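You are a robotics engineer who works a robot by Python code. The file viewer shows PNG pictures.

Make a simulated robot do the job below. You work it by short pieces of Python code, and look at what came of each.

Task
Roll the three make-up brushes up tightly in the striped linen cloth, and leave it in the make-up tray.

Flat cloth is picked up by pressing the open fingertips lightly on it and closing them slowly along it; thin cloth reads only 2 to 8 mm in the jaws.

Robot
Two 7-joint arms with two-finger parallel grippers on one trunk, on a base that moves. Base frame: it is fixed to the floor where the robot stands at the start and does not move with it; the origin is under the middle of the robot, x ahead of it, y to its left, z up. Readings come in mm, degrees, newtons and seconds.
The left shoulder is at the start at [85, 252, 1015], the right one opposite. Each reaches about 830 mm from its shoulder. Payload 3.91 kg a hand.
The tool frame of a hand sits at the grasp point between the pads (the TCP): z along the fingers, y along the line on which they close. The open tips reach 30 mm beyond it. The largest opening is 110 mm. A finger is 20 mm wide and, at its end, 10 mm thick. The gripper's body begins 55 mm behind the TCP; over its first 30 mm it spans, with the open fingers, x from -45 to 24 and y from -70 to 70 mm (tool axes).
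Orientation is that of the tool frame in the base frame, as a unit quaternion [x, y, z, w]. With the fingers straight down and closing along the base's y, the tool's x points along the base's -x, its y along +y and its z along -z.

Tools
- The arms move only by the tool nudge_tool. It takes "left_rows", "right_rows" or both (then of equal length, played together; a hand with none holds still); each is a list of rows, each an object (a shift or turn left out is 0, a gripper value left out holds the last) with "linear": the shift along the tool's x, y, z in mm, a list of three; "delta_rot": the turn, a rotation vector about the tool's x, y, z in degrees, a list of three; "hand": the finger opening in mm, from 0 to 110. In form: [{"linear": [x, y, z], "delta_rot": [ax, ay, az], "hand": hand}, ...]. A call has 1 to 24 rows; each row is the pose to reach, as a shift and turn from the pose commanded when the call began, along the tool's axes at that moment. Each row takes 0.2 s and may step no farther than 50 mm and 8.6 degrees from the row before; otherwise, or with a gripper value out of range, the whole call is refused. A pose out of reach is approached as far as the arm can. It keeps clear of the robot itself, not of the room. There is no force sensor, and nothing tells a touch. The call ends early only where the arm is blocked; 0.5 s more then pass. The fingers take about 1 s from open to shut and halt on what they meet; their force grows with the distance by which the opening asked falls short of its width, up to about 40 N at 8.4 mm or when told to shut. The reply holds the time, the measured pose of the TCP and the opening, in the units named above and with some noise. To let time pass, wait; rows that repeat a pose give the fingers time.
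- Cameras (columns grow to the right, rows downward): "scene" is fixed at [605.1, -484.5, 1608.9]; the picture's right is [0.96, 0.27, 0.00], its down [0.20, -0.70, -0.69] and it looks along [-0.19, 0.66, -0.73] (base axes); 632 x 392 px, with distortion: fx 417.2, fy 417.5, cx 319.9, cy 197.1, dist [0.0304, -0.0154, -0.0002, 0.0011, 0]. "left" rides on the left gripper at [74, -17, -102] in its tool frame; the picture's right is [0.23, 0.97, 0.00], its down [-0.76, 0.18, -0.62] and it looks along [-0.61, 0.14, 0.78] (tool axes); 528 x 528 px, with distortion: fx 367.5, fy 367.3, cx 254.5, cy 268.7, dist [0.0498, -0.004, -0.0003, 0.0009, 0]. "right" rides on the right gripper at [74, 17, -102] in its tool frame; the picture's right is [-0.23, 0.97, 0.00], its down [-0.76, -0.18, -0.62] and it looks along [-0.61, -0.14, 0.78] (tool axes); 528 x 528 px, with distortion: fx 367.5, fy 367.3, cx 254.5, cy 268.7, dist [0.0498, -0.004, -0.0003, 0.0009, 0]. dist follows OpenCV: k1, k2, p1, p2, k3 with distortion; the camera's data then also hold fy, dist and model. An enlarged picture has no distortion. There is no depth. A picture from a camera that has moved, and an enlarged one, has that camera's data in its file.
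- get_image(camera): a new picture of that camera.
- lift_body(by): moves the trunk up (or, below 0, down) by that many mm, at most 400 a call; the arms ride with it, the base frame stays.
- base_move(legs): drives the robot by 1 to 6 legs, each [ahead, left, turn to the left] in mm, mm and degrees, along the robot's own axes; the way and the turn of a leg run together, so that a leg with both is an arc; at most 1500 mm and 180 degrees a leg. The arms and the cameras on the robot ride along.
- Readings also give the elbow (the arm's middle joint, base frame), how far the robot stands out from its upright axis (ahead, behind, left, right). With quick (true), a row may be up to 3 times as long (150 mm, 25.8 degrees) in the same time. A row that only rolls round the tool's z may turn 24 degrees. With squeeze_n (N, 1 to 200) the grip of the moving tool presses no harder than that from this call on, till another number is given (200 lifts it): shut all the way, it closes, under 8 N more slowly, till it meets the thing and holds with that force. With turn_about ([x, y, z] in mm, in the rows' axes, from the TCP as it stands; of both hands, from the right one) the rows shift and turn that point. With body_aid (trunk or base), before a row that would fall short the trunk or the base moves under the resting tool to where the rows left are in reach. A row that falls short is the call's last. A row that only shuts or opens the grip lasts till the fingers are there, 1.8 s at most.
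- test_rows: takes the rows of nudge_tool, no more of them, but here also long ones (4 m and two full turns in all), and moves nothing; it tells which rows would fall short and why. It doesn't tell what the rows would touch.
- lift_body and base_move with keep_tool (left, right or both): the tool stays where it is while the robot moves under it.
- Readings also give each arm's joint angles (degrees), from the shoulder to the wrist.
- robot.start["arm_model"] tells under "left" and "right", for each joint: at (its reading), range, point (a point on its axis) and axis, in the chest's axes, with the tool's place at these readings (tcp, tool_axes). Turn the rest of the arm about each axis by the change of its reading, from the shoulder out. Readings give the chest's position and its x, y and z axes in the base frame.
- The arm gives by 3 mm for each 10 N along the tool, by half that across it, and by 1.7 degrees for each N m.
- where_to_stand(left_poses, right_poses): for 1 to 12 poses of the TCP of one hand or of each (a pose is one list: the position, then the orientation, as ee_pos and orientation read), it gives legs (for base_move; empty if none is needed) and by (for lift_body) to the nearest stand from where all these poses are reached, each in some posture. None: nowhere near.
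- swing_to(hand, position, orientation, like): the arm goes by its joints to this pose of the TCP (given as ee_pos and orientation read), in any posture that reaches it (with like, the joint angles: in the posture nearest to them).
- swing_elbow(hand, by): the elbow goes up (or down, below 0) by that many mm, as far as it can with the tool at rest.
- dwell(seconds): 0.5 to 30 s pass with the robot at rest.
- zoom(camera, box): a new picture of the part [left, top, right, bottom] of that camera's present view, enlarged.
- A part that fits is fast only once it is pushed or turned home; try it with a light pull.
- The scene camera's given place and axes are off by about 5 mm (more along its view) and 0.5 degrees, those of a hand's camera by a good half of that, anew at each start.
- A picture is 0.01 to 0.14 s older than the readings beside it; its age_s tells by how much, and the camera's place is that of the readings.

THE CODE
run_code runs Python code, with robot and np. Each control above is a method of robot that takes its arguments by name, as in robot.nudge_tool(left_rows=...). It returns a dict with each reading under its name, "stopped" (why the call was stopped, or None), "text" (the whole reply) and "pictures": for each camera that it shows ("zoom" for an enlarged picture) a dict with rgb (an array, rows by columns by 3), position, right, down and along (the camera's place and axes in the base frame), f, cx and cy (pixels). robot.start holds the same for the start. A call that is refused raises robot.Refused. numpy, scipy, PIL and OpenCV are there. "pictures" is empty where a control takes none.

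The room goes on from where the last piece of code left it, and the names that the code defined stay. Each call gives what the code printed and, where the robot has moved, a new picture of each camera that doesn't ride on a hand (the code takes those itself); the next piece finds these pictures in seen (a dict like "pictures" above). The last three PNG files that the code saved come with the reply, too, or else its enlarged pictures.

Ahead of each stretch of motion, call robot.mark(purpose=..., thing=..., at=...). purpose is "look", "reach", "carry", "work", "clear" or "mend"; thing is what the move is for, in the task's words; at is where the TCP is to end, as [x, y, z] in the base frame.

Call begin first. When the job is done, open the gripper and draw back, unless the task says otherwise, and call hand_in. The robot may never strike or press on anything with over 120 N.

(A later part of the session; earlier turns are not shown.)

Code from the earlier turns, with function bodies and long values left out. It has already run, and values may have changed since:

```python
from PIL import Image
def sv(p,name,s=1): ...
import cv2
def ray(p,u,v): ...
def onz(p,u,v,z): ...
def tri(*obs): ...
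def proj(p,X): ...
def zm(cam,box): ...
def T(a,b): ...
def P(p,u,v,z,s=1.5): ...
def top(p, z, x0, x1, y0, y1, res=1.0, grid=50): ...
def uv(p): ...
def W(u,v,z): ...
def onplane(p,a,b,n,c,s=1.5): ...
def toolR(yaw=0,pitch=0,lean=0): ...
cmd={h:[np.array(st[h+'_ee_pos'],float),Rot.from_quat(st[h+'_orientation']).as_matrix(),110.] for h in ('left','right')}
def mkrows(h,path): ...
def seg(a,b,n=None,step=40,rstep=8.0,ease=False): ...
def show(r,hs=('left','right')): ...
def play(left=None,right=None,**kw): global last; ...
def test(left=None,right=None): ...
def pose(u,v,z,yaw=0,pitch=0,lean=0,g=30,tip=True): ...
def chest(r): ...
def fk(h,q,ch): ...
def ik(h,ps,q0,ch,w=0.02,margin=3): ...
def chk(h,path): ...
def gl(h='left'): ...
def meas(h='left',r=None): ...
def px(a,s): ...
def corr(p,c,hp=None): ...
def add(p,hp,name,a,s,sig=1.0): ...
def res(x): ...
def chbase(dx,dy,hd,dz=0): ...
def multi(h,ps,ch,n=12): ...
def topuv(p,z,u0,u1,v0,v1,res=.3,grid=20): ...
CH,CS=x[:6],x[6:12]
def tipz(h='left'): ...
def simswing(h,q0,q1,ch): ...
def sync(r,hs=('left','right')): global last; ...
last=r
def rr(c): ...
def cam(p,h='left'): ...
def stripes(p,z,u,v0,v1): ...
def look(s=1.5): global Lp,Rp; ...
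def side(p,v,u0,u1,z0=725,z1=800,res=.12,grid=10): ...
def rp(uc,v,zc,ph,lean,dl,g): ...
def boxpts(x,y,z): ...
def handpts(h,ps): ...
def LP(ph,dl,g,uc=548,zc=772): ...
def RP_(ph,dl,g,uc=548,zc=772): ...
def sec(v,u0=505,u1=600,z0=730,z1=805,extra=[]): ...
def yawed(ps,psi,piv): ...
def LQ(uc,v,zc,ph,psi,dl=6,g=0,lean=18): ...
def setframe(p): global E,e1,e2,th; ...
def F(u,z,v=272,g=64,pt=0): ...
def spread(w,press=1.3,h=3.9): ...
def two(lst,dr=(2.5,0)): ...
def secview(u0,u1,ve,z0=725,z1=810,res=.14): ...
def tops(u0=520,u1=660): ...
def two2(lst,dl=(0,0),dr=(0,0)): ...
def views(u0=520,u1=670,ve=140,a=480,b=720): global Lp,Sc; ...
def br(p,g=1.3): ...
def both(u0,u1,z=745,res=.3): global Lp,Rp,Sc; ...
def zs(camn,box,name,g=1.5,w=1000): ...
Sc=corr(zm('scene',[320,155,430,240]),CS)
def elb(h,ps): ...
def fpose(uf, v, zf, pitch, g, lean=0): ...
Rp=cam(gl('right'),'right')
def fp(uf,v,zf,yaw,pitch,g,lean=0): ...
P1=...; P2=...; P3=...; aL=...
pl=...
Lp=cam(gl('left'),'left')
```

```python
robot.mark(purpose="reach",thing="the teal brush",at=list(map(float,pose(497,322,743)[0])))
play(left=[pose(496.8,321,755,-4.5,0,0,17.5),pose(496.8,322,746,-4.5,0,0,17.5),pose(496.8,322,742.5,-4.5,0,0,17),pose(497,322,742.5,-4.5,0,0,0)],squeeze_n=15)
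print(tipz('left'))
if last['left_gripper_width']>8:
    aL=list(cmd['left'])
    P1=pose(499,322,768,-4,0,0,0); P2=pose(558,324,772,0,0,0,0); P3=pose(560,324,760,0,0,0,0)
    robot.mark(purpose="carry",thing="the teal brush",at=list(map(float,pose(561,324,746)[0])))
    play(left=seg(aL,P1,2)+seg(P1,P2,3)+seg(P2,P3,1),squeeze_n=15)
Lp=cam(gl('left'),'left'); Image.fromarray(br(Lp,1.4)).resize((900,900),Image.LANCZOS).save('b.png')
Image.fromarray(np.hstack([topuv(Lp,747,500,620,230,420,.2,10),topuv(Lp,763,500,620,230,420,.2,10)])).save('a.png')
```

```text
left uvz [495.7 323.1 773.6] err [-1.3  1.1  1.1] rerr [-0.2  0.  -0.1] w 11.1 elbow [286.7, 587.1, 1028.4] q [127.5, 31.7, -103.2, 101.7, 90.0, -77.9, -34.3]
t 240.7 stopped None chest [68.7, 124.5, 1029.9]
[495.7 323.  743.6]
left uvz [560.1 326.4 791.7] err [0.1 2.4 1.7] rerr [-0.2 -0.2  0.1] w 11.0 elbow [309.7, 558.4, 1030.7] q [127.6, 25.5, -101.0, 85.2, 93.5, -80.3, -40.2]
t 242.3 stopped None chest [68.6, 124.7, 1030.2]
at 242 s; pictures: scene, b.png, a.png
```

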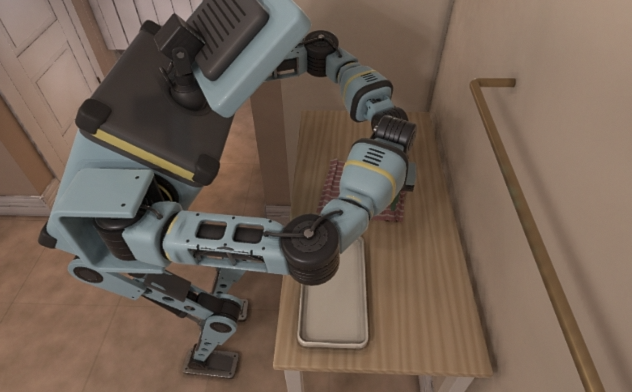

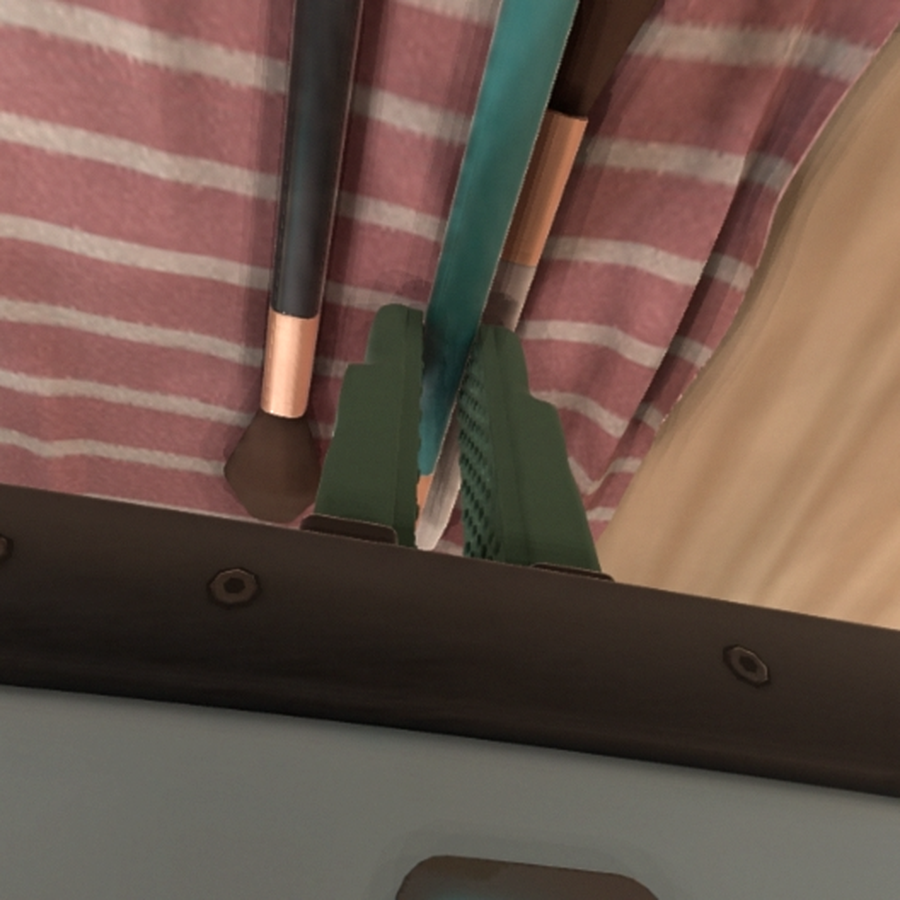

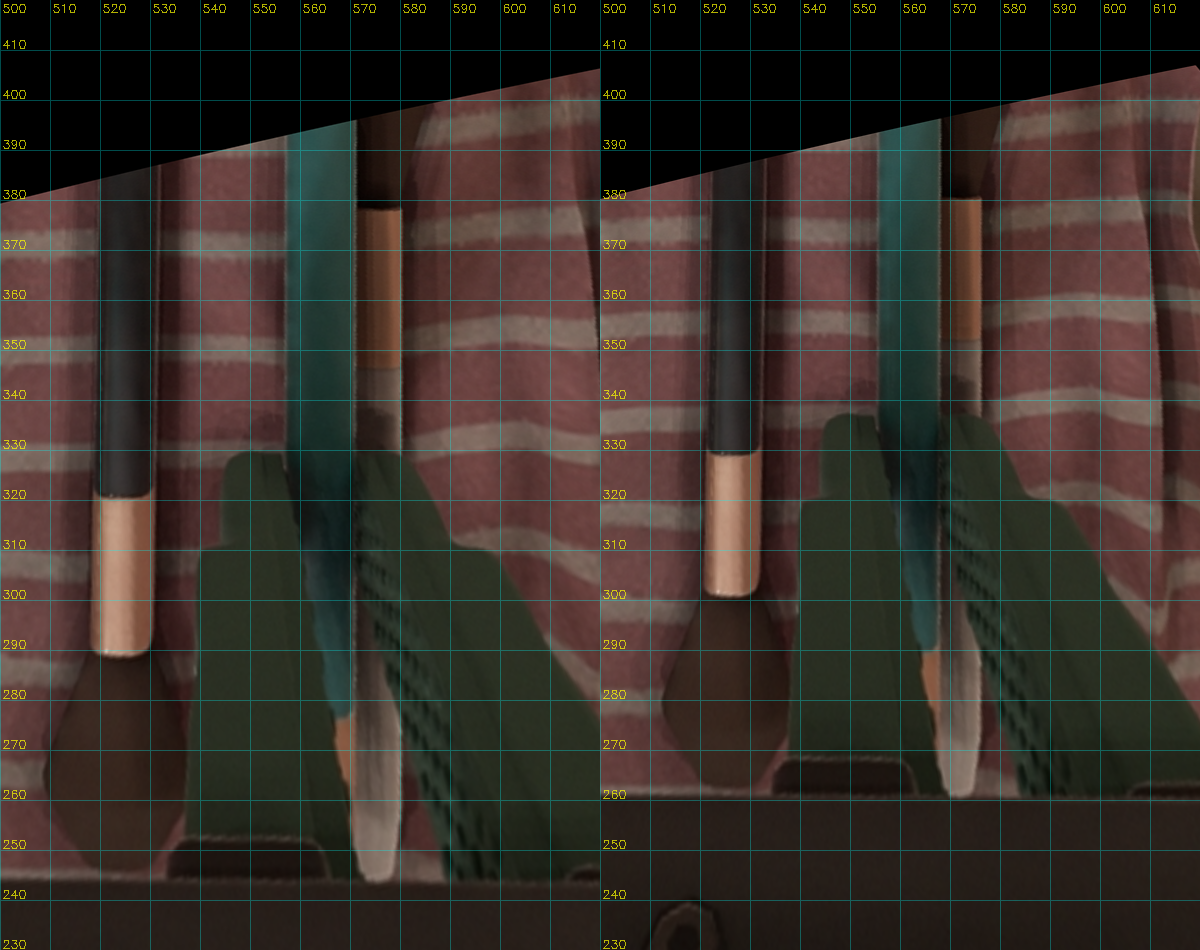

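```python
def tp(u,v,z,yaw,pitch,g,shift=0):
    ps=pose(u,v,z,yaw,pitch,0,g); ps[0]=ps[0]+shift*ps[1][:,1]; return ps
pl=[tp(560,324,757,.5,-8,0),tp(560.5,324,754,1,-16,0),tp(561,324,751,1,-23,0),tp(561.3,324,748.3,1,-30,0),tp(561.3,324,748.3,1,-30,20,4.5)]
print(chk('left',pl)); test(left=pl)
play(left=pl,squeeze_n=15)
aL=list(cmd['left'])
P1=pose(556,324,764,1,-24,0,20); P2=pose(524.5,323,765,-1,0,0,22)
robot.mark(purpose="reach",thing="the black brush",at=list(map(float,pose(524.5,323,743)[0])))
play(left=seg(aL,P1,2)+seg(P1,P2,3),squeeze_n=15)
Lp=cam(gl('left'),'left'); Image.fromarray(br(Lp,1.4)).resize((900,900),Image.LANCZOS).save('b.png')
Image.fromarray(topuv(Lp,747,480,620,230,420,.2,10)).save('a.png')
```

```text
(5, [np.float64(5.316881030424733), np.float64(8.015584427282484)])
every row is in reach
left uvz [550.7 326.4 777.3] err [0.5 2.4 0.8] rerr [-0.1  0.2  0. ] w 20.7 elbow [276.2, 601.4, 1025.9] q [128.4, 35.0, -107.8, 110.7, 57.0, -64.5, -11.8]
t 243.8 stopped None chest [69.0, 125.6, 1029.7]
left uvz [524.7 325.1 795. ] err [0.2 2.1 0. ] rerr [-0.2  0.1 -0.2] w 23.0 elbow [298.2, 575.7, 1042.9] q [130.9, 29.2, -103.8, 95.3, 94.6, -78.6, -35.7]
t 245.9 stopped None chest [68.3, 125.8, 1028.4]
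at 246 s; pictures: scene, b.png, a.png
```

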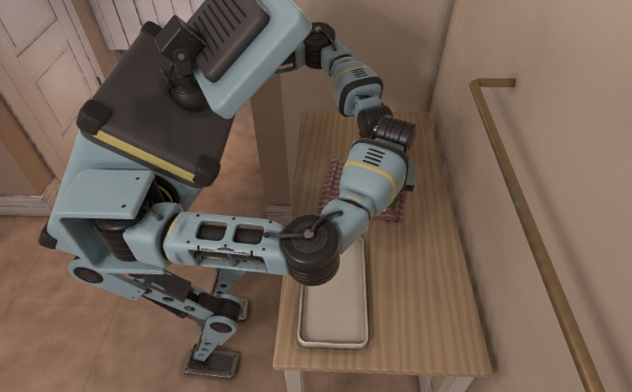

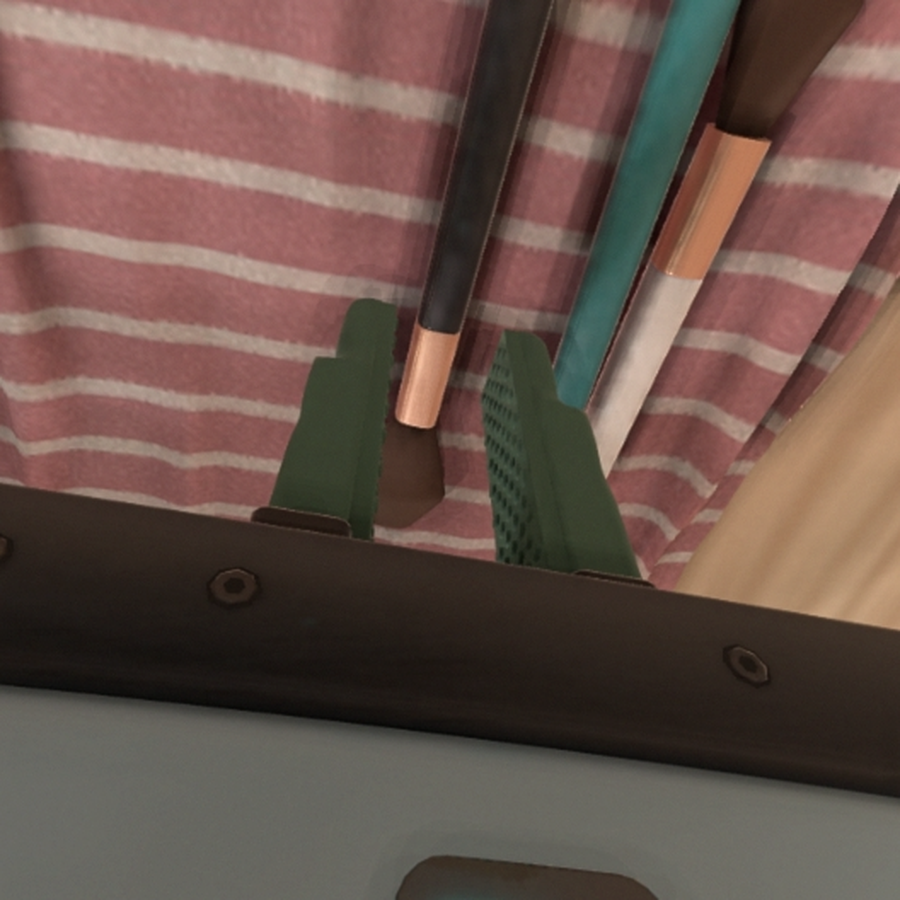

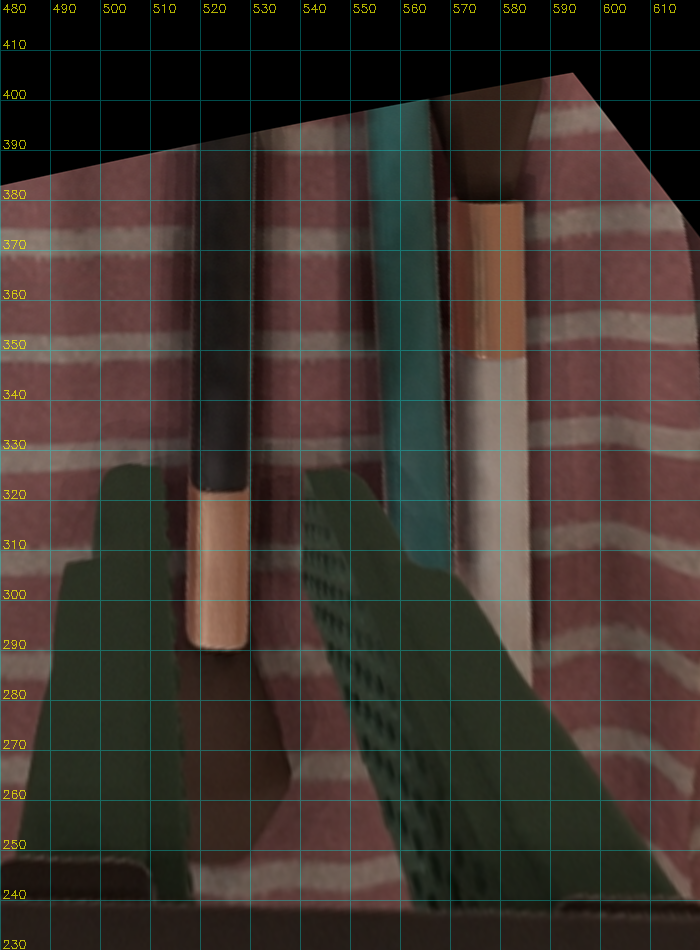

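```python
play(left=[pose(523.7,325,753,-.8,0,0,20),pose(523.7,325,743.6,-.8,0,0,18),pose(523.7,325,743.6,-.8,0,0,0)],squeeze_n=15)
print(tipz('left'))
if last['left_gripper_width']>8:
    aL=list(cmd['left'])
    P1=pose(527,325,770,0,0,0,0); P2=pose(568,325,772,1.2,0,0,0); P3=pose(570.5,325,760,1.4,0,0,0)
    robot.mark(purpose="carry",thing="the black brush",at=list(map(float,pose(570.5,325,754)[0])))
    play(left=seg(aL,P1,2)+seg(P1,P2,2)+seg(P2,P3,2),squeeze_n=15)
Lp=cam(gl('left'),'left'); Image.fromarray(br(Lp,1.4)).resize((900,900),Image.LANCZOS).save('b.png')
Image.fromarray(np.hstack([topuv(Lp,747,520,640,230,420,.2,10),topuv(Lp,763,520,640,230,420,.2,10)])).save('a.png')
```

```text
left uvz [523.8 326.2 773. ] err [ 0.1  1.2 -0.6] rerr [-0.3  0.   0.1] w 11.6 elbow [297.0, 575.4, 1030.5] q [128.7, 29.3, -104.5, 94.9, 92.5, -77.0, -35.2]
t 247.6 stopped None chest [68.3, 125.8, 1028.4]
[523.8 326.  743. ]
left uvz [571.7 328.3 790.6] err [1.2 3.3 0.6] rerr [-0.2  0.1 -0.2] w 11.5 elbow [315.6, 551.4, 1034.6] q [128.8, 24.0, -102.8, 81.8, 95.6, -79.4, -41.4]
t 249.3 stopped None chest [69.9, 125.6, 1030.6]
at 249 s; pictures: scene, b.png, a.png
```

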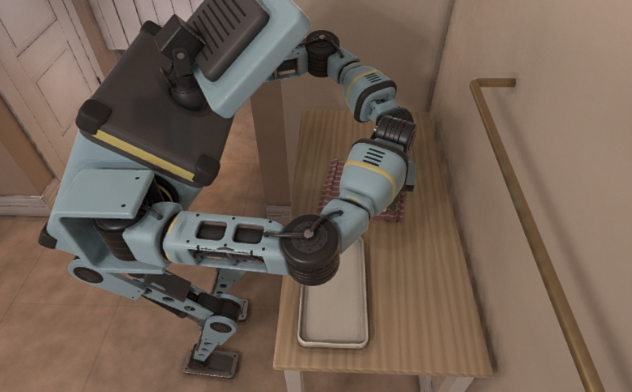

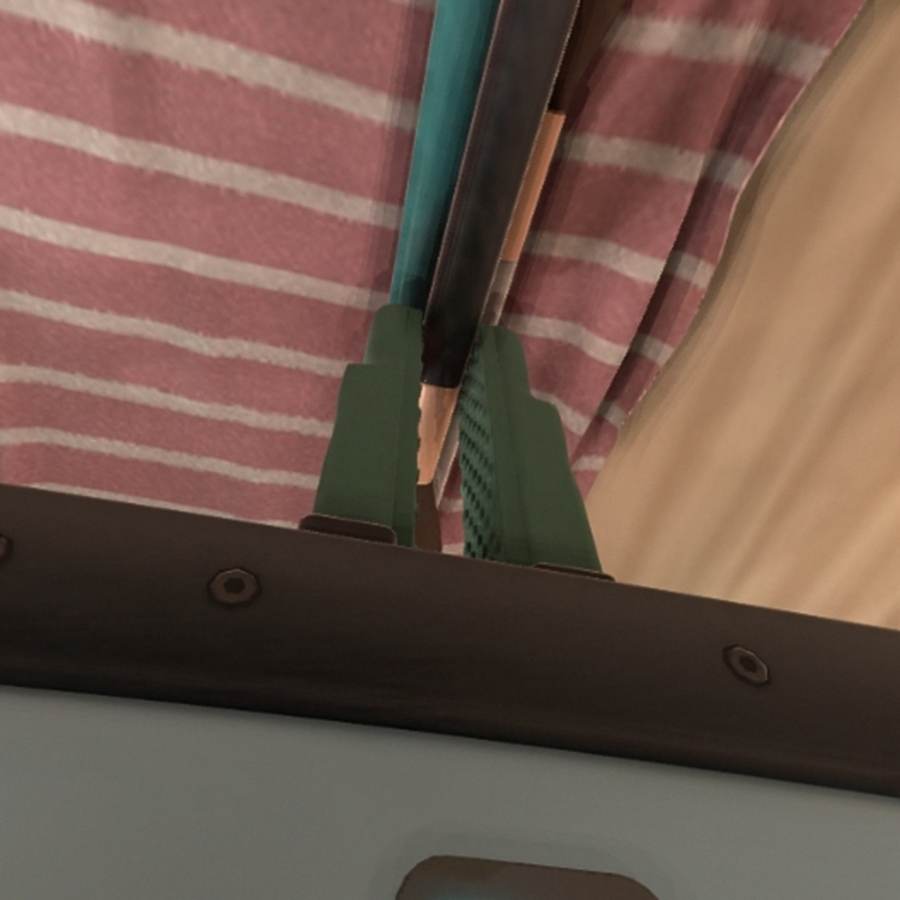

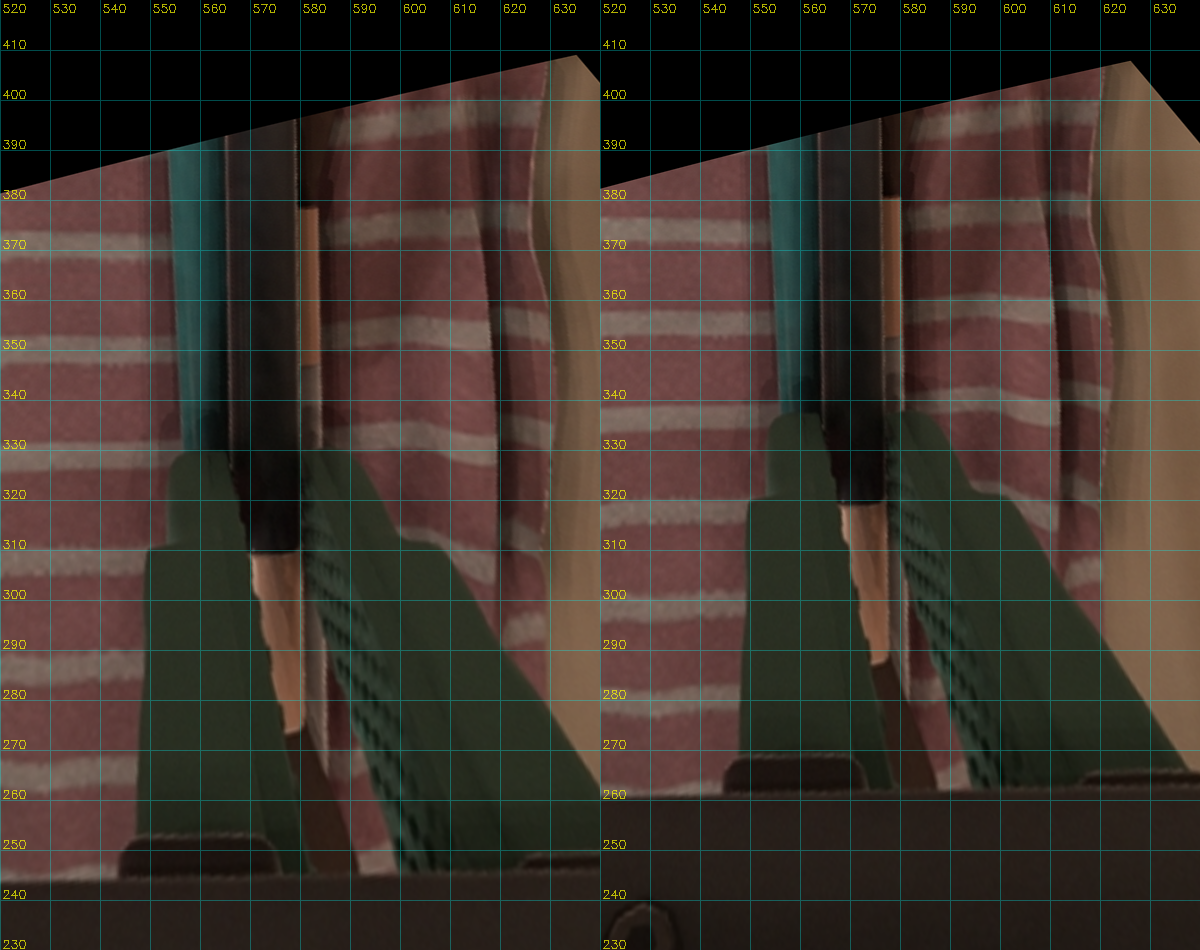

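```python
play(left=[pose(569.3,324,756,1.4,0,0,0),pose(569.2,324,753.6,1.4,0,0,0),pose(569.2,324,753.6,1.4,0,0,22)],squeeze_n=15)
aL=list(cmd['left']); aR=list(cmd['right'])
P1=pose(572,328,780,1,0,0,24); P2=pose(620,398,790,0,0,0,28)
R2=pose(618,248,800,0,0,0,28)
pl=seg(aL,P1,2)+seg(P1,P2,4,ease=True); pr=[aR]+seg(aR,R2,5,ease=True)
print(chk('left',pl),chk('right',pr),elb('right',pose(625,255,750))); test(left=pl,right=pr)
```

```text
left uvz [569.1 325.7 784. ] err [-0.1  1.7  0.4] rerr [-0.3  0.2  0.1] w 21.4 elbow [312.1, 549.9, 1030.8] q [128.2, 24.0, -103.0, 82.2, 95.0, -78.8, -40.4]
t 250.2 stopped None chest [69.9, 125.6, 1030.6]
(6, [np.float64(29.378058351429548), np.float64(0.3437500000000001)]) (6, [np.float64(29.734600611036157), np.float64(1.4799999999999989)]) (array([434., -67., 987.]), array([119.,  -9., -88.,  40., -96.,  88., -32.]), np.float64(0.02))
every row is in reach
at 250 s; pictures: scene
```

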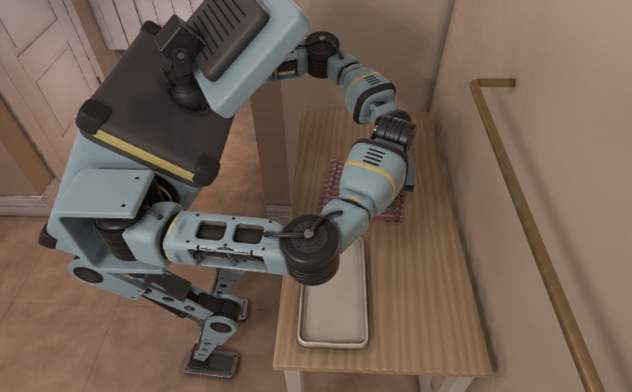

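```python
robot.mark(purpose="reach",thing="the cloth's far edge",at=list(map(float,P2[0])))
play(left=pl,right=pr,squeeze_n=20)
def both(u0,u1,z=745,res=.3,v0=195,v1=460):
    global Lp,Rp,Sc
    Lp=cam(gl('left'),'left');Rp=cam(gl('right'),'right')
    Image.fromarray(np.hstack([cv2.resize(br(Lp),None,fx=1.5,fy=1.5,interpolation=cv2.INTER_CUBIC),cv2.resize(br(Rp),None,fx=1.5,fy=1.5,interpolation=cv2.INTER_CUBIC)])).save('a.png')
    Image.fromarray(np.hstack([topuv(Lp,z,u0,u1,v0,v1,res,20),topuv(Rp,z,u0,u1,v0,v1,res,20)])).save('b.png')
both(520,680,z=748,res=.27)
Image.fromarray(secview(520,680,217,z1=830,res=.15)).save('c.png')
```

```text
left uvz [620.1 399.6 820.2] err [0.1 1.6 0.2] rerr [ 0.2 -0.   0. ] w 28.5 elbow [313.5, 553.0, 1042.8] q [130.0, 24.3, -101.4, 65.9, 98.1, -83.6, -58.6]
right uvz [617.6 247.7 831.3] err [-0.4 -0.3  1.3] rerr [0.1 0.1 0.2] w 27.8 elbow [445.5, 15.5, 1009.0] q [122.9, -5.6, -85.4, 47.2, -94.5, 92.2, -28.1]
t 252.1 stopped None chest [70.0, 125.7, 1030.1]
at 252 s; pictures: scene, a.png, b.png, c.png
```

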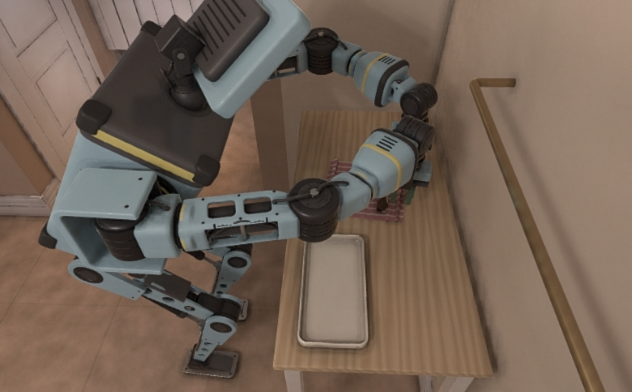

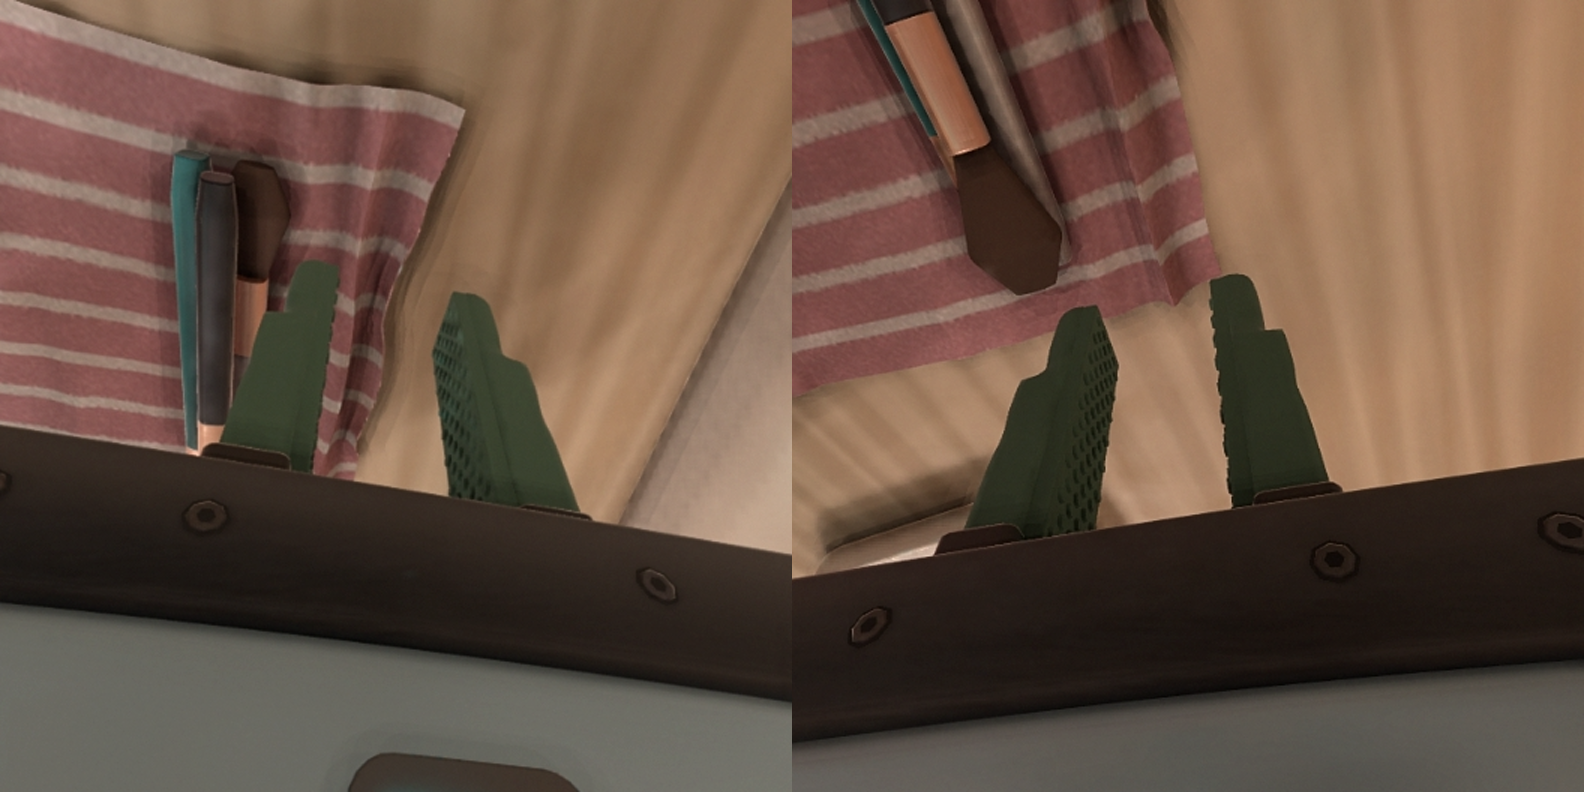

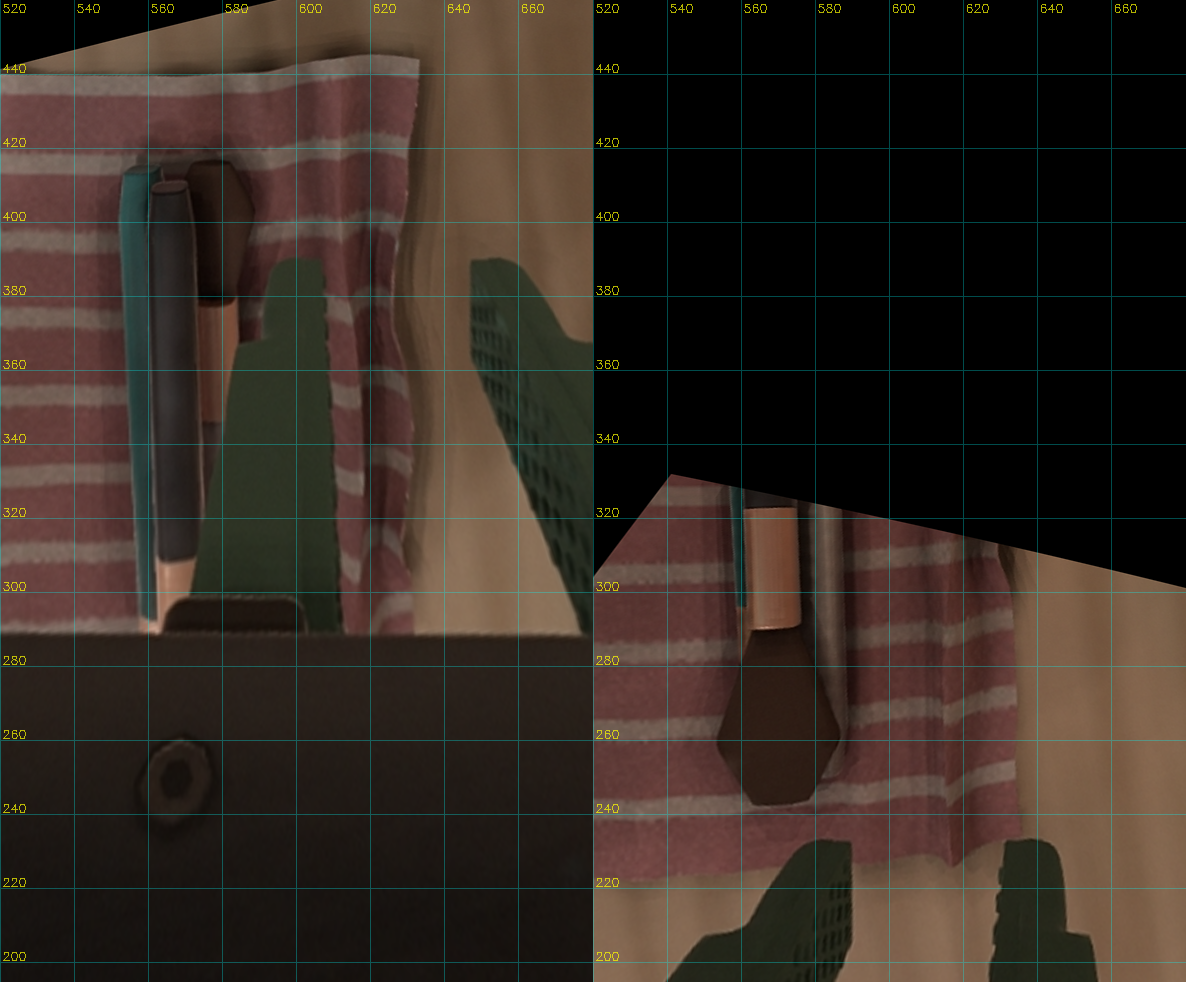

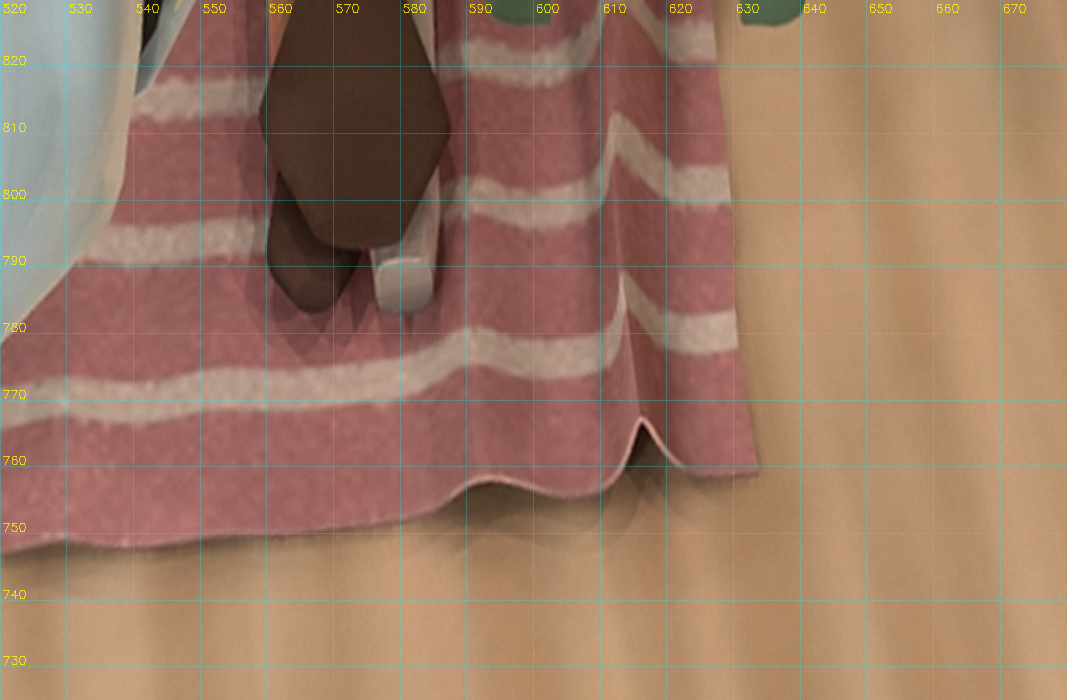

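```python
print(meas('left'), meas('right'))
```

```text
(array([596.1, 434.6, 820.2]), array([[-0.1,  1. , -0. ],
       [ 1. ,  0.1,  0. ],
       [ 0. ,  0. , -1. ]])) (array([602.3, 282.8, 831.3]), array([[-0.1,  1. , -0. ],
       [ 1. ,  0.1,  0. ],
       [ 0. , -0. , -1. ]]))
at 252 s; pictures: none, as the robot has not moved
```

```python
both(520,680,745,0.35)
```

```text
at 252 s; pictures: a.png, b.png
```

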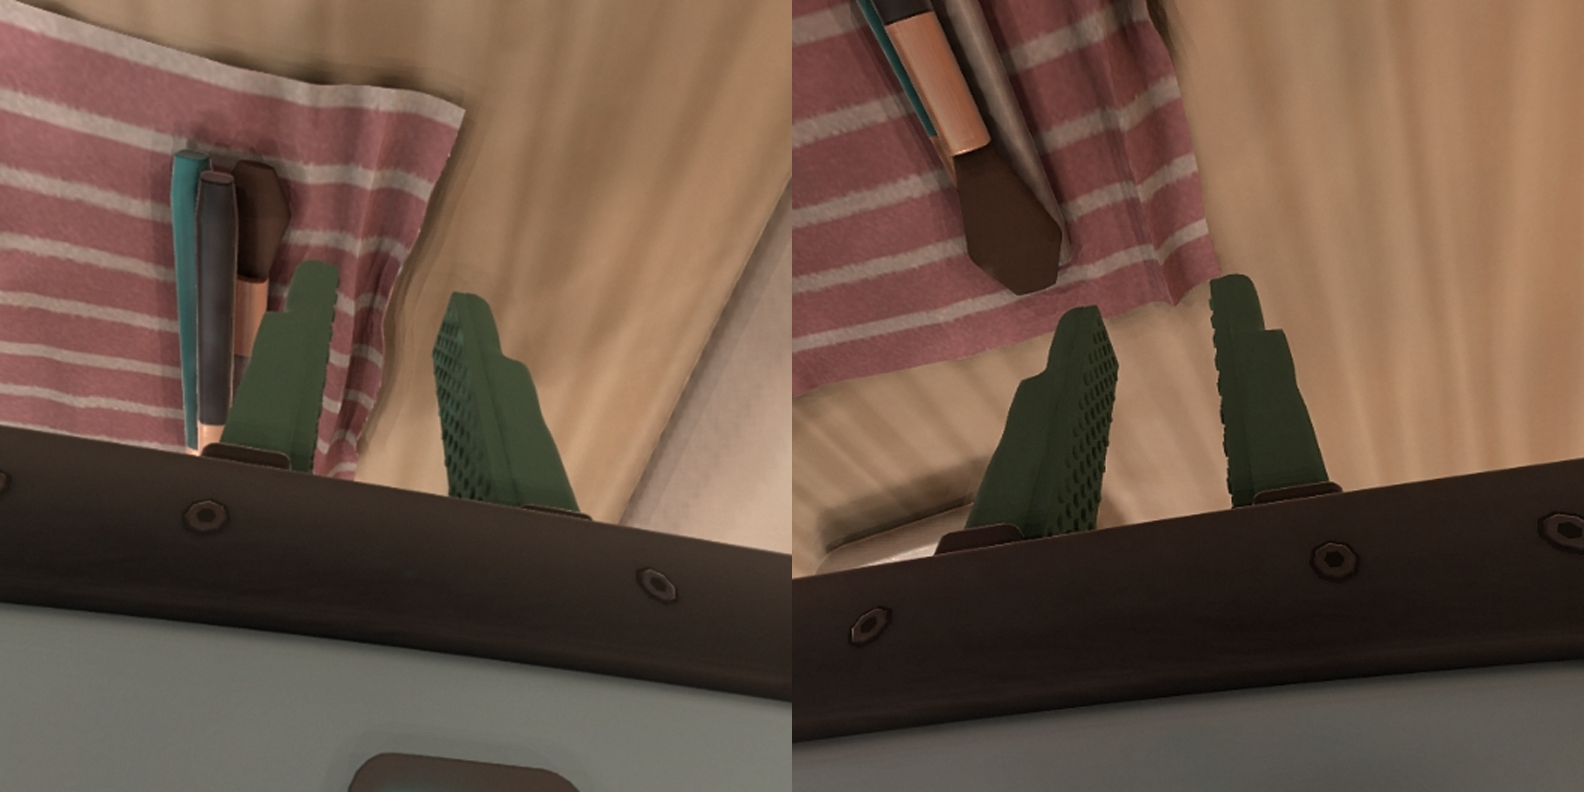

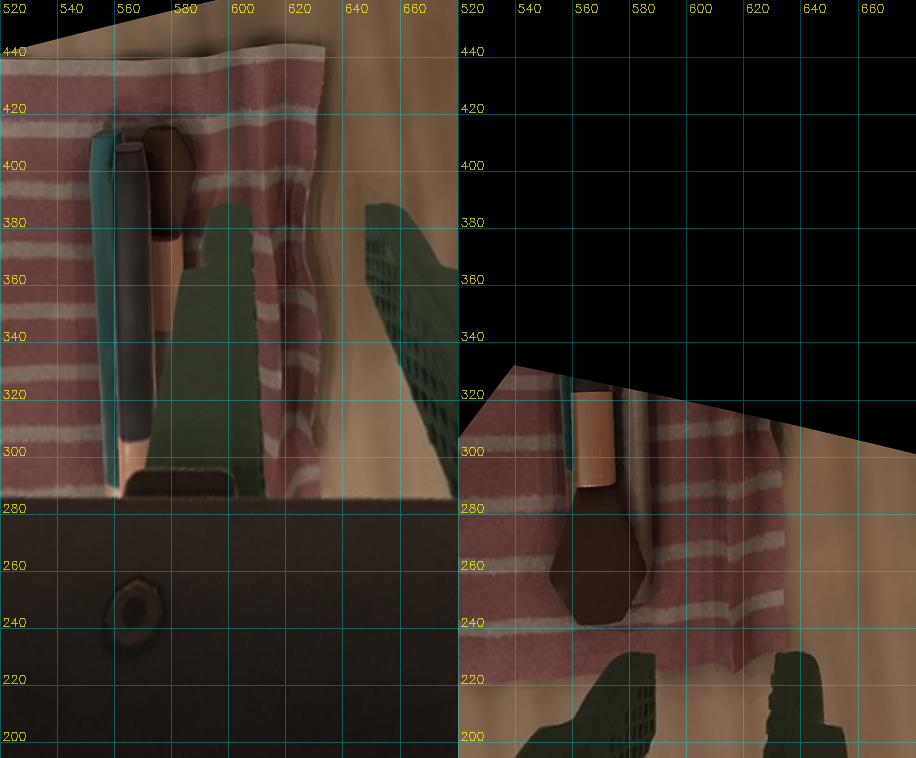

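```python
S=robot.get_image(camera='scene')['pictures']['scene']
Image.fromarray(cv2.resize(br(S,1.3),None,fx=2,fy=2,interpolation=cv2.INTER_CUBIC)).save('a.png')
zs('left',[170,40,340,330],'b.png',1.7,700)
q=proj(corr(S,CS),np.array([W(390,210,738),W(660,210,738),W(390,450,760),W(660,450,780)]))
print(q)
zs('scene',[int(q[:,0].min()-5),int(q[:,1].min()-10),int(q[:,0].max()+5),int(q[:,1].max()+5)],'c.png',1.4,1100)
```

```text
[[312.4 214.6]
 [411.7 230.8]
 [329.7 152.5]
 [419.3 159.7]]
at 252 s; pictures: a.png, b.png, c.png
```

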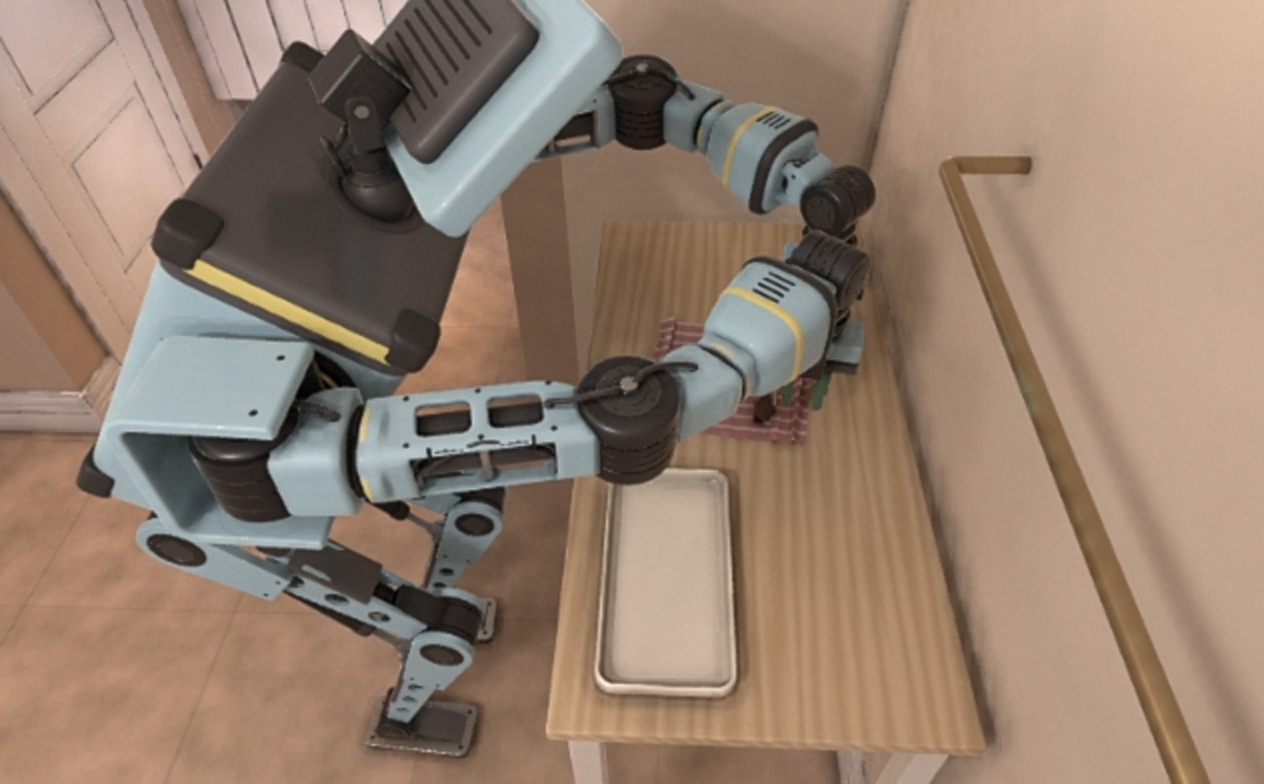

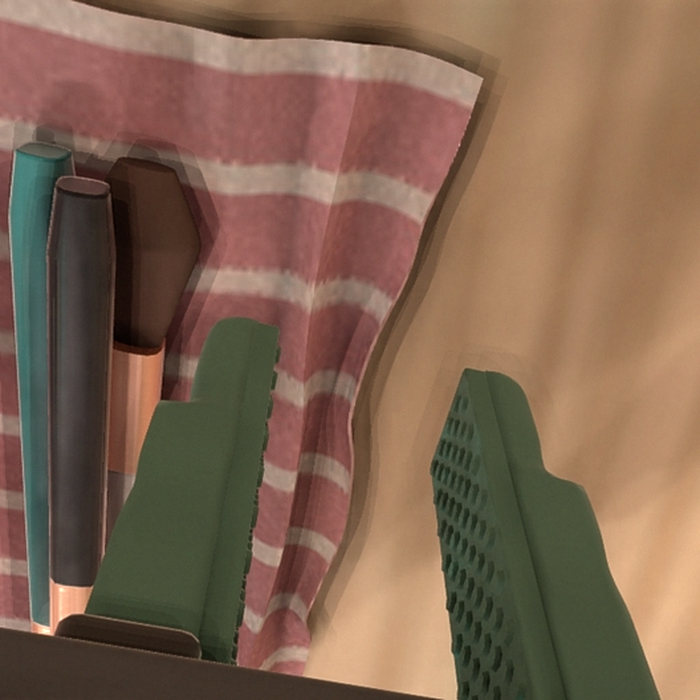

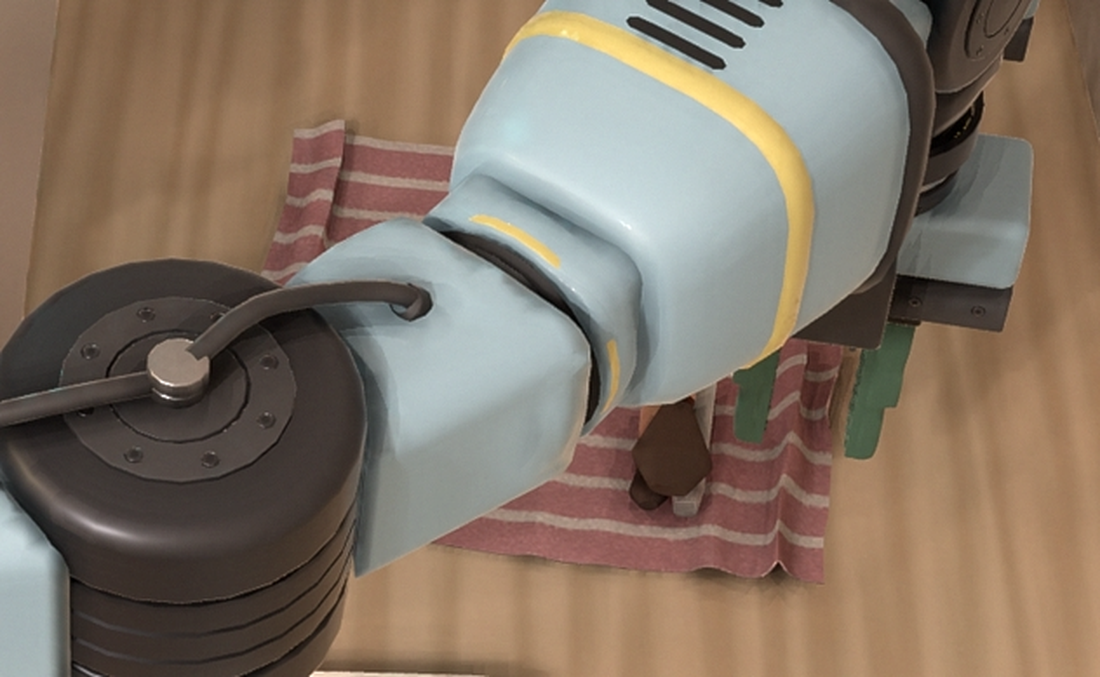

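```python
Z1=cam(zm('left',[205,120,305,220]),'left'); Z2=cam(zm('left',[190,200,300,310]),'left')
def enh(p,w=760):
    a=p['rgb'].astype(float); lo,hi=np.percentile(a,1),np.percentile(a,99.5)
    a=np.clip((a-lo)/(hi-lo),0,1)**.8*255
    return cv2.resize(a.astype(np.uint8),(w,w),interpolation=cv2.INTER_CUBIC)
Image.fromarray(np.hstack([enh(Z1),enh(Z2)])).save('a.png')
Z3=cam(zm('right',[170,0,310,220]),'right')
Image.fromarray(enh(Z3,900)).save('b.png')
print(uv(Z1['position']),uv(Z3['position']))
for h in ('left','right'):
    print(h,[ (np.round(j['range']),round(j['at'])) for j in robot.start['arm_model'][h]['joints']] if 'joints' in robot.start['arm_model'][h] else robot.start['arm_model'][h])
print(last['text'])
```

```text
[602.7 471.2 923.1] [637.4 320.3 927.4]
left {'at': [47.77, 116.98, 11.14, 115.85, 124.99, -98.89, 28.25], 'range': [[-66.0, 170.0], [-23.0, 147.0], [-147.0, 147.0], [2.0, 144.0], [-164.0, 164.0], [-115.0, 115.0], [-172.0, 172.0]], 'point': [[20.0, 182.0, 0.0], [20.0, 252.0, 0.0], [-13.5, 341.0, 30.4], [-75.8, 545.9, 126.8], [-16.5, 522.9, 207.4], [114.1, 425.3, 338.0], [145.6, 425.3, 292.9]], 'axis': [[0.0, -1.0, 0.0], [0.6721, 0.0, 0.7404], [0.3359, -0.8912, -0.3049], [0.7772, 0.4452, -0.4447], [-0.6253, 0.4674, -0.6249], [-0.3881, -0.881, -0.2706], [-0.5723, 0.0002, 0.8201]], 'slides': [False, False, False, False, False, False, False], 'tcp': [222.9, 425.2, 182.2], 'tool_axes': [[-0.8201, -0.0001, -0.5723], [0.0, 1.0, -0.0002], [0.5723, -0.0002, -0.8201]]}
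right {'at': [20.78, 114.01, 40.32, 130.5, -56.45, 92.08, -127.53], 'range': [[-66.0, 170.0], [-23.0, 147.0], [-147.0, 147.0], [2.0, 144.0], [-164.0, 164.0], [-115.0, 115.0], [-172.0, 172.0]], 'point': [[20.0, -182.0, 0.0], [20.0, -252.0, 0.0], [5.6, -343.2, 38.0], [-13.0, -548.1, 151.3], [40.4, -485.8, 213.2], [139.9, -320.1, 292.4], [171.4, -320.0, 247.3]], 'axis': [[0.0, -1.0, 0.0], [-0.9349, 0.0, -0.3548], [-0.1444, -0.9135, 0.3804], [-0.8521, 0.3102, 0.4216], [0.4764, 0.7934, 0.3789], [-0.6517, 0.6079, -0.4536], [0.5725, 0.002, -0.8199]], 'slides': [False, False, False, False, False, False, False], 'tcp': [248.7, -319.7, 136.6], 'tool_axes': [[-0.8199, -0.0017, -0.5725], [-0.0025, 1.0, 0.0007], [0.5725, 0.002, -0.8199]]}
t: 252.1
left_ee_pos: [596.1, 434.6, 820.2]
left_orientation: [0.686, 0.727, 0.001, -0.001]
left_gripper_width: 28.5
left_joint angles: [130.0, 24.3, -101.4, 65.9, 98.1, -83.6, -58.6]
left_elbow: [313.5, 553.0, 1042.8]
right_ee_pos: [602.3, 282.8, 831.3]
right_orientation: [0.685, 0.728, 0.0, -0.001]
right_gripper_width: 27.8
right_joint angles: [122.9, -5.6, -85.4, 47.2, -94.5, 92.2, -28.1]
right_elbow: [445.5, 15.5, 1009.0]
left joints allow a turn about the tool's z of: [110.0, -230.0]
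right joints allow a turn about the tool's z of: [200.0, -140.0]
trunk travel left (down, up): [-277.0, 237.0]
robot x, y, heading: [1.5, 110.2, 12.8]
stands out: [709.0, 318.0, 437.0, 312.0]
chest position: [70.0, 125.7, 1030.1]
chest axes: [[0.8016, 0.1806, -0.57], [-0.2198, 0.9755, 0.0], [0.556, 0.1253, 0.8217]]
at 252 s; pictures: a.png, b.png
```

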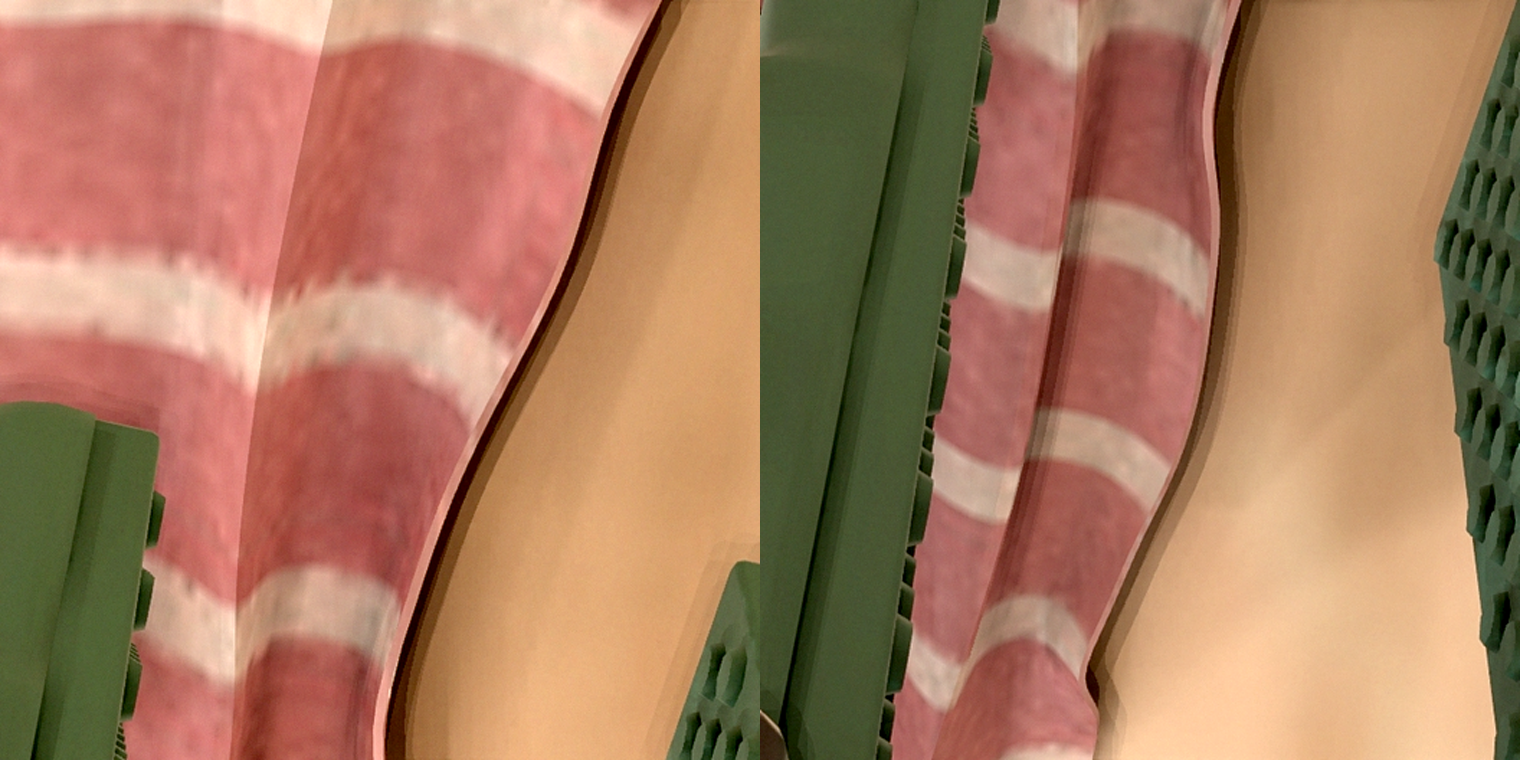

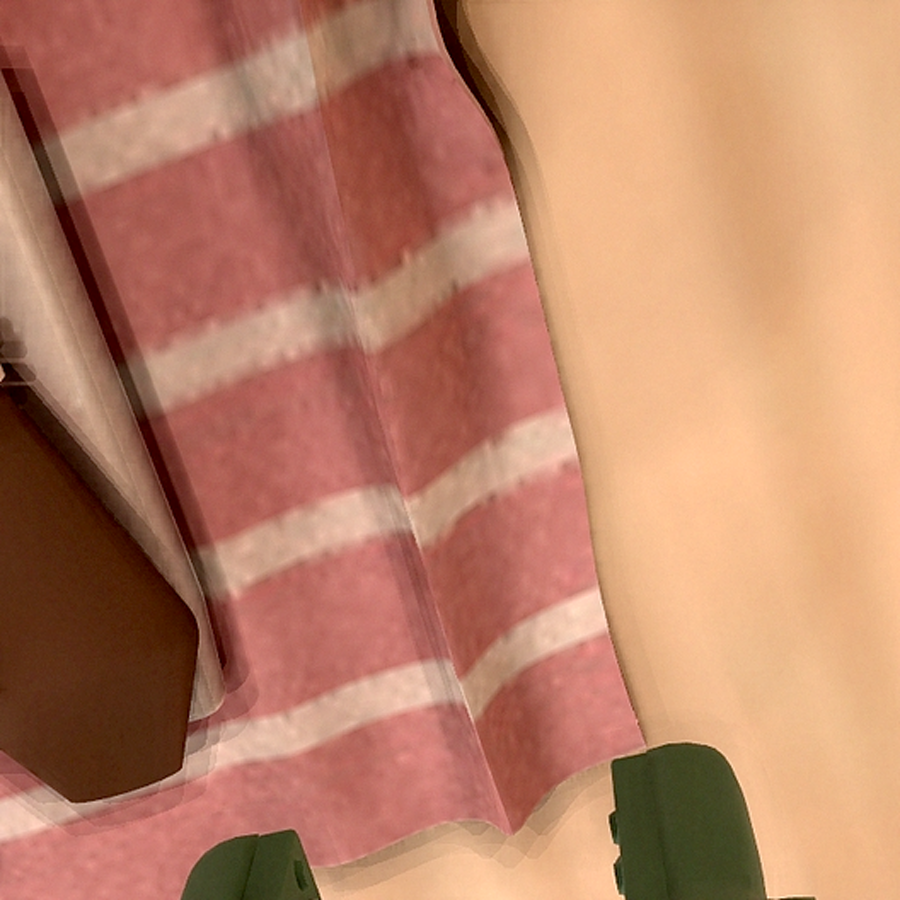

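```python
Z1=cam(zm('left',[170,90,320,260]),'left'); Z3=cam(zm('right',[170,50,320,220]),'right')
A=topuv(Z1,750,585,650,360,425,.09,10); B=topuv(Z3,750,585,650,220,285,.09,10)
Image.fromarray(np.clip(np.hstack([A,B])*1.6,0,255).astype(np.uint8)).save('a.png')
print(tipz('left'),tipz('right'))
for h in ('left','right'): print(uv(cmd[h][0]+30*cmd[h][1][:,2]))
```

```text
[620.1 399.7 790.2] [617.5 247.7 801.3]
[620. 398. 790.]
[618. 248. 800.]
at 252 s; pictures: a.png
```

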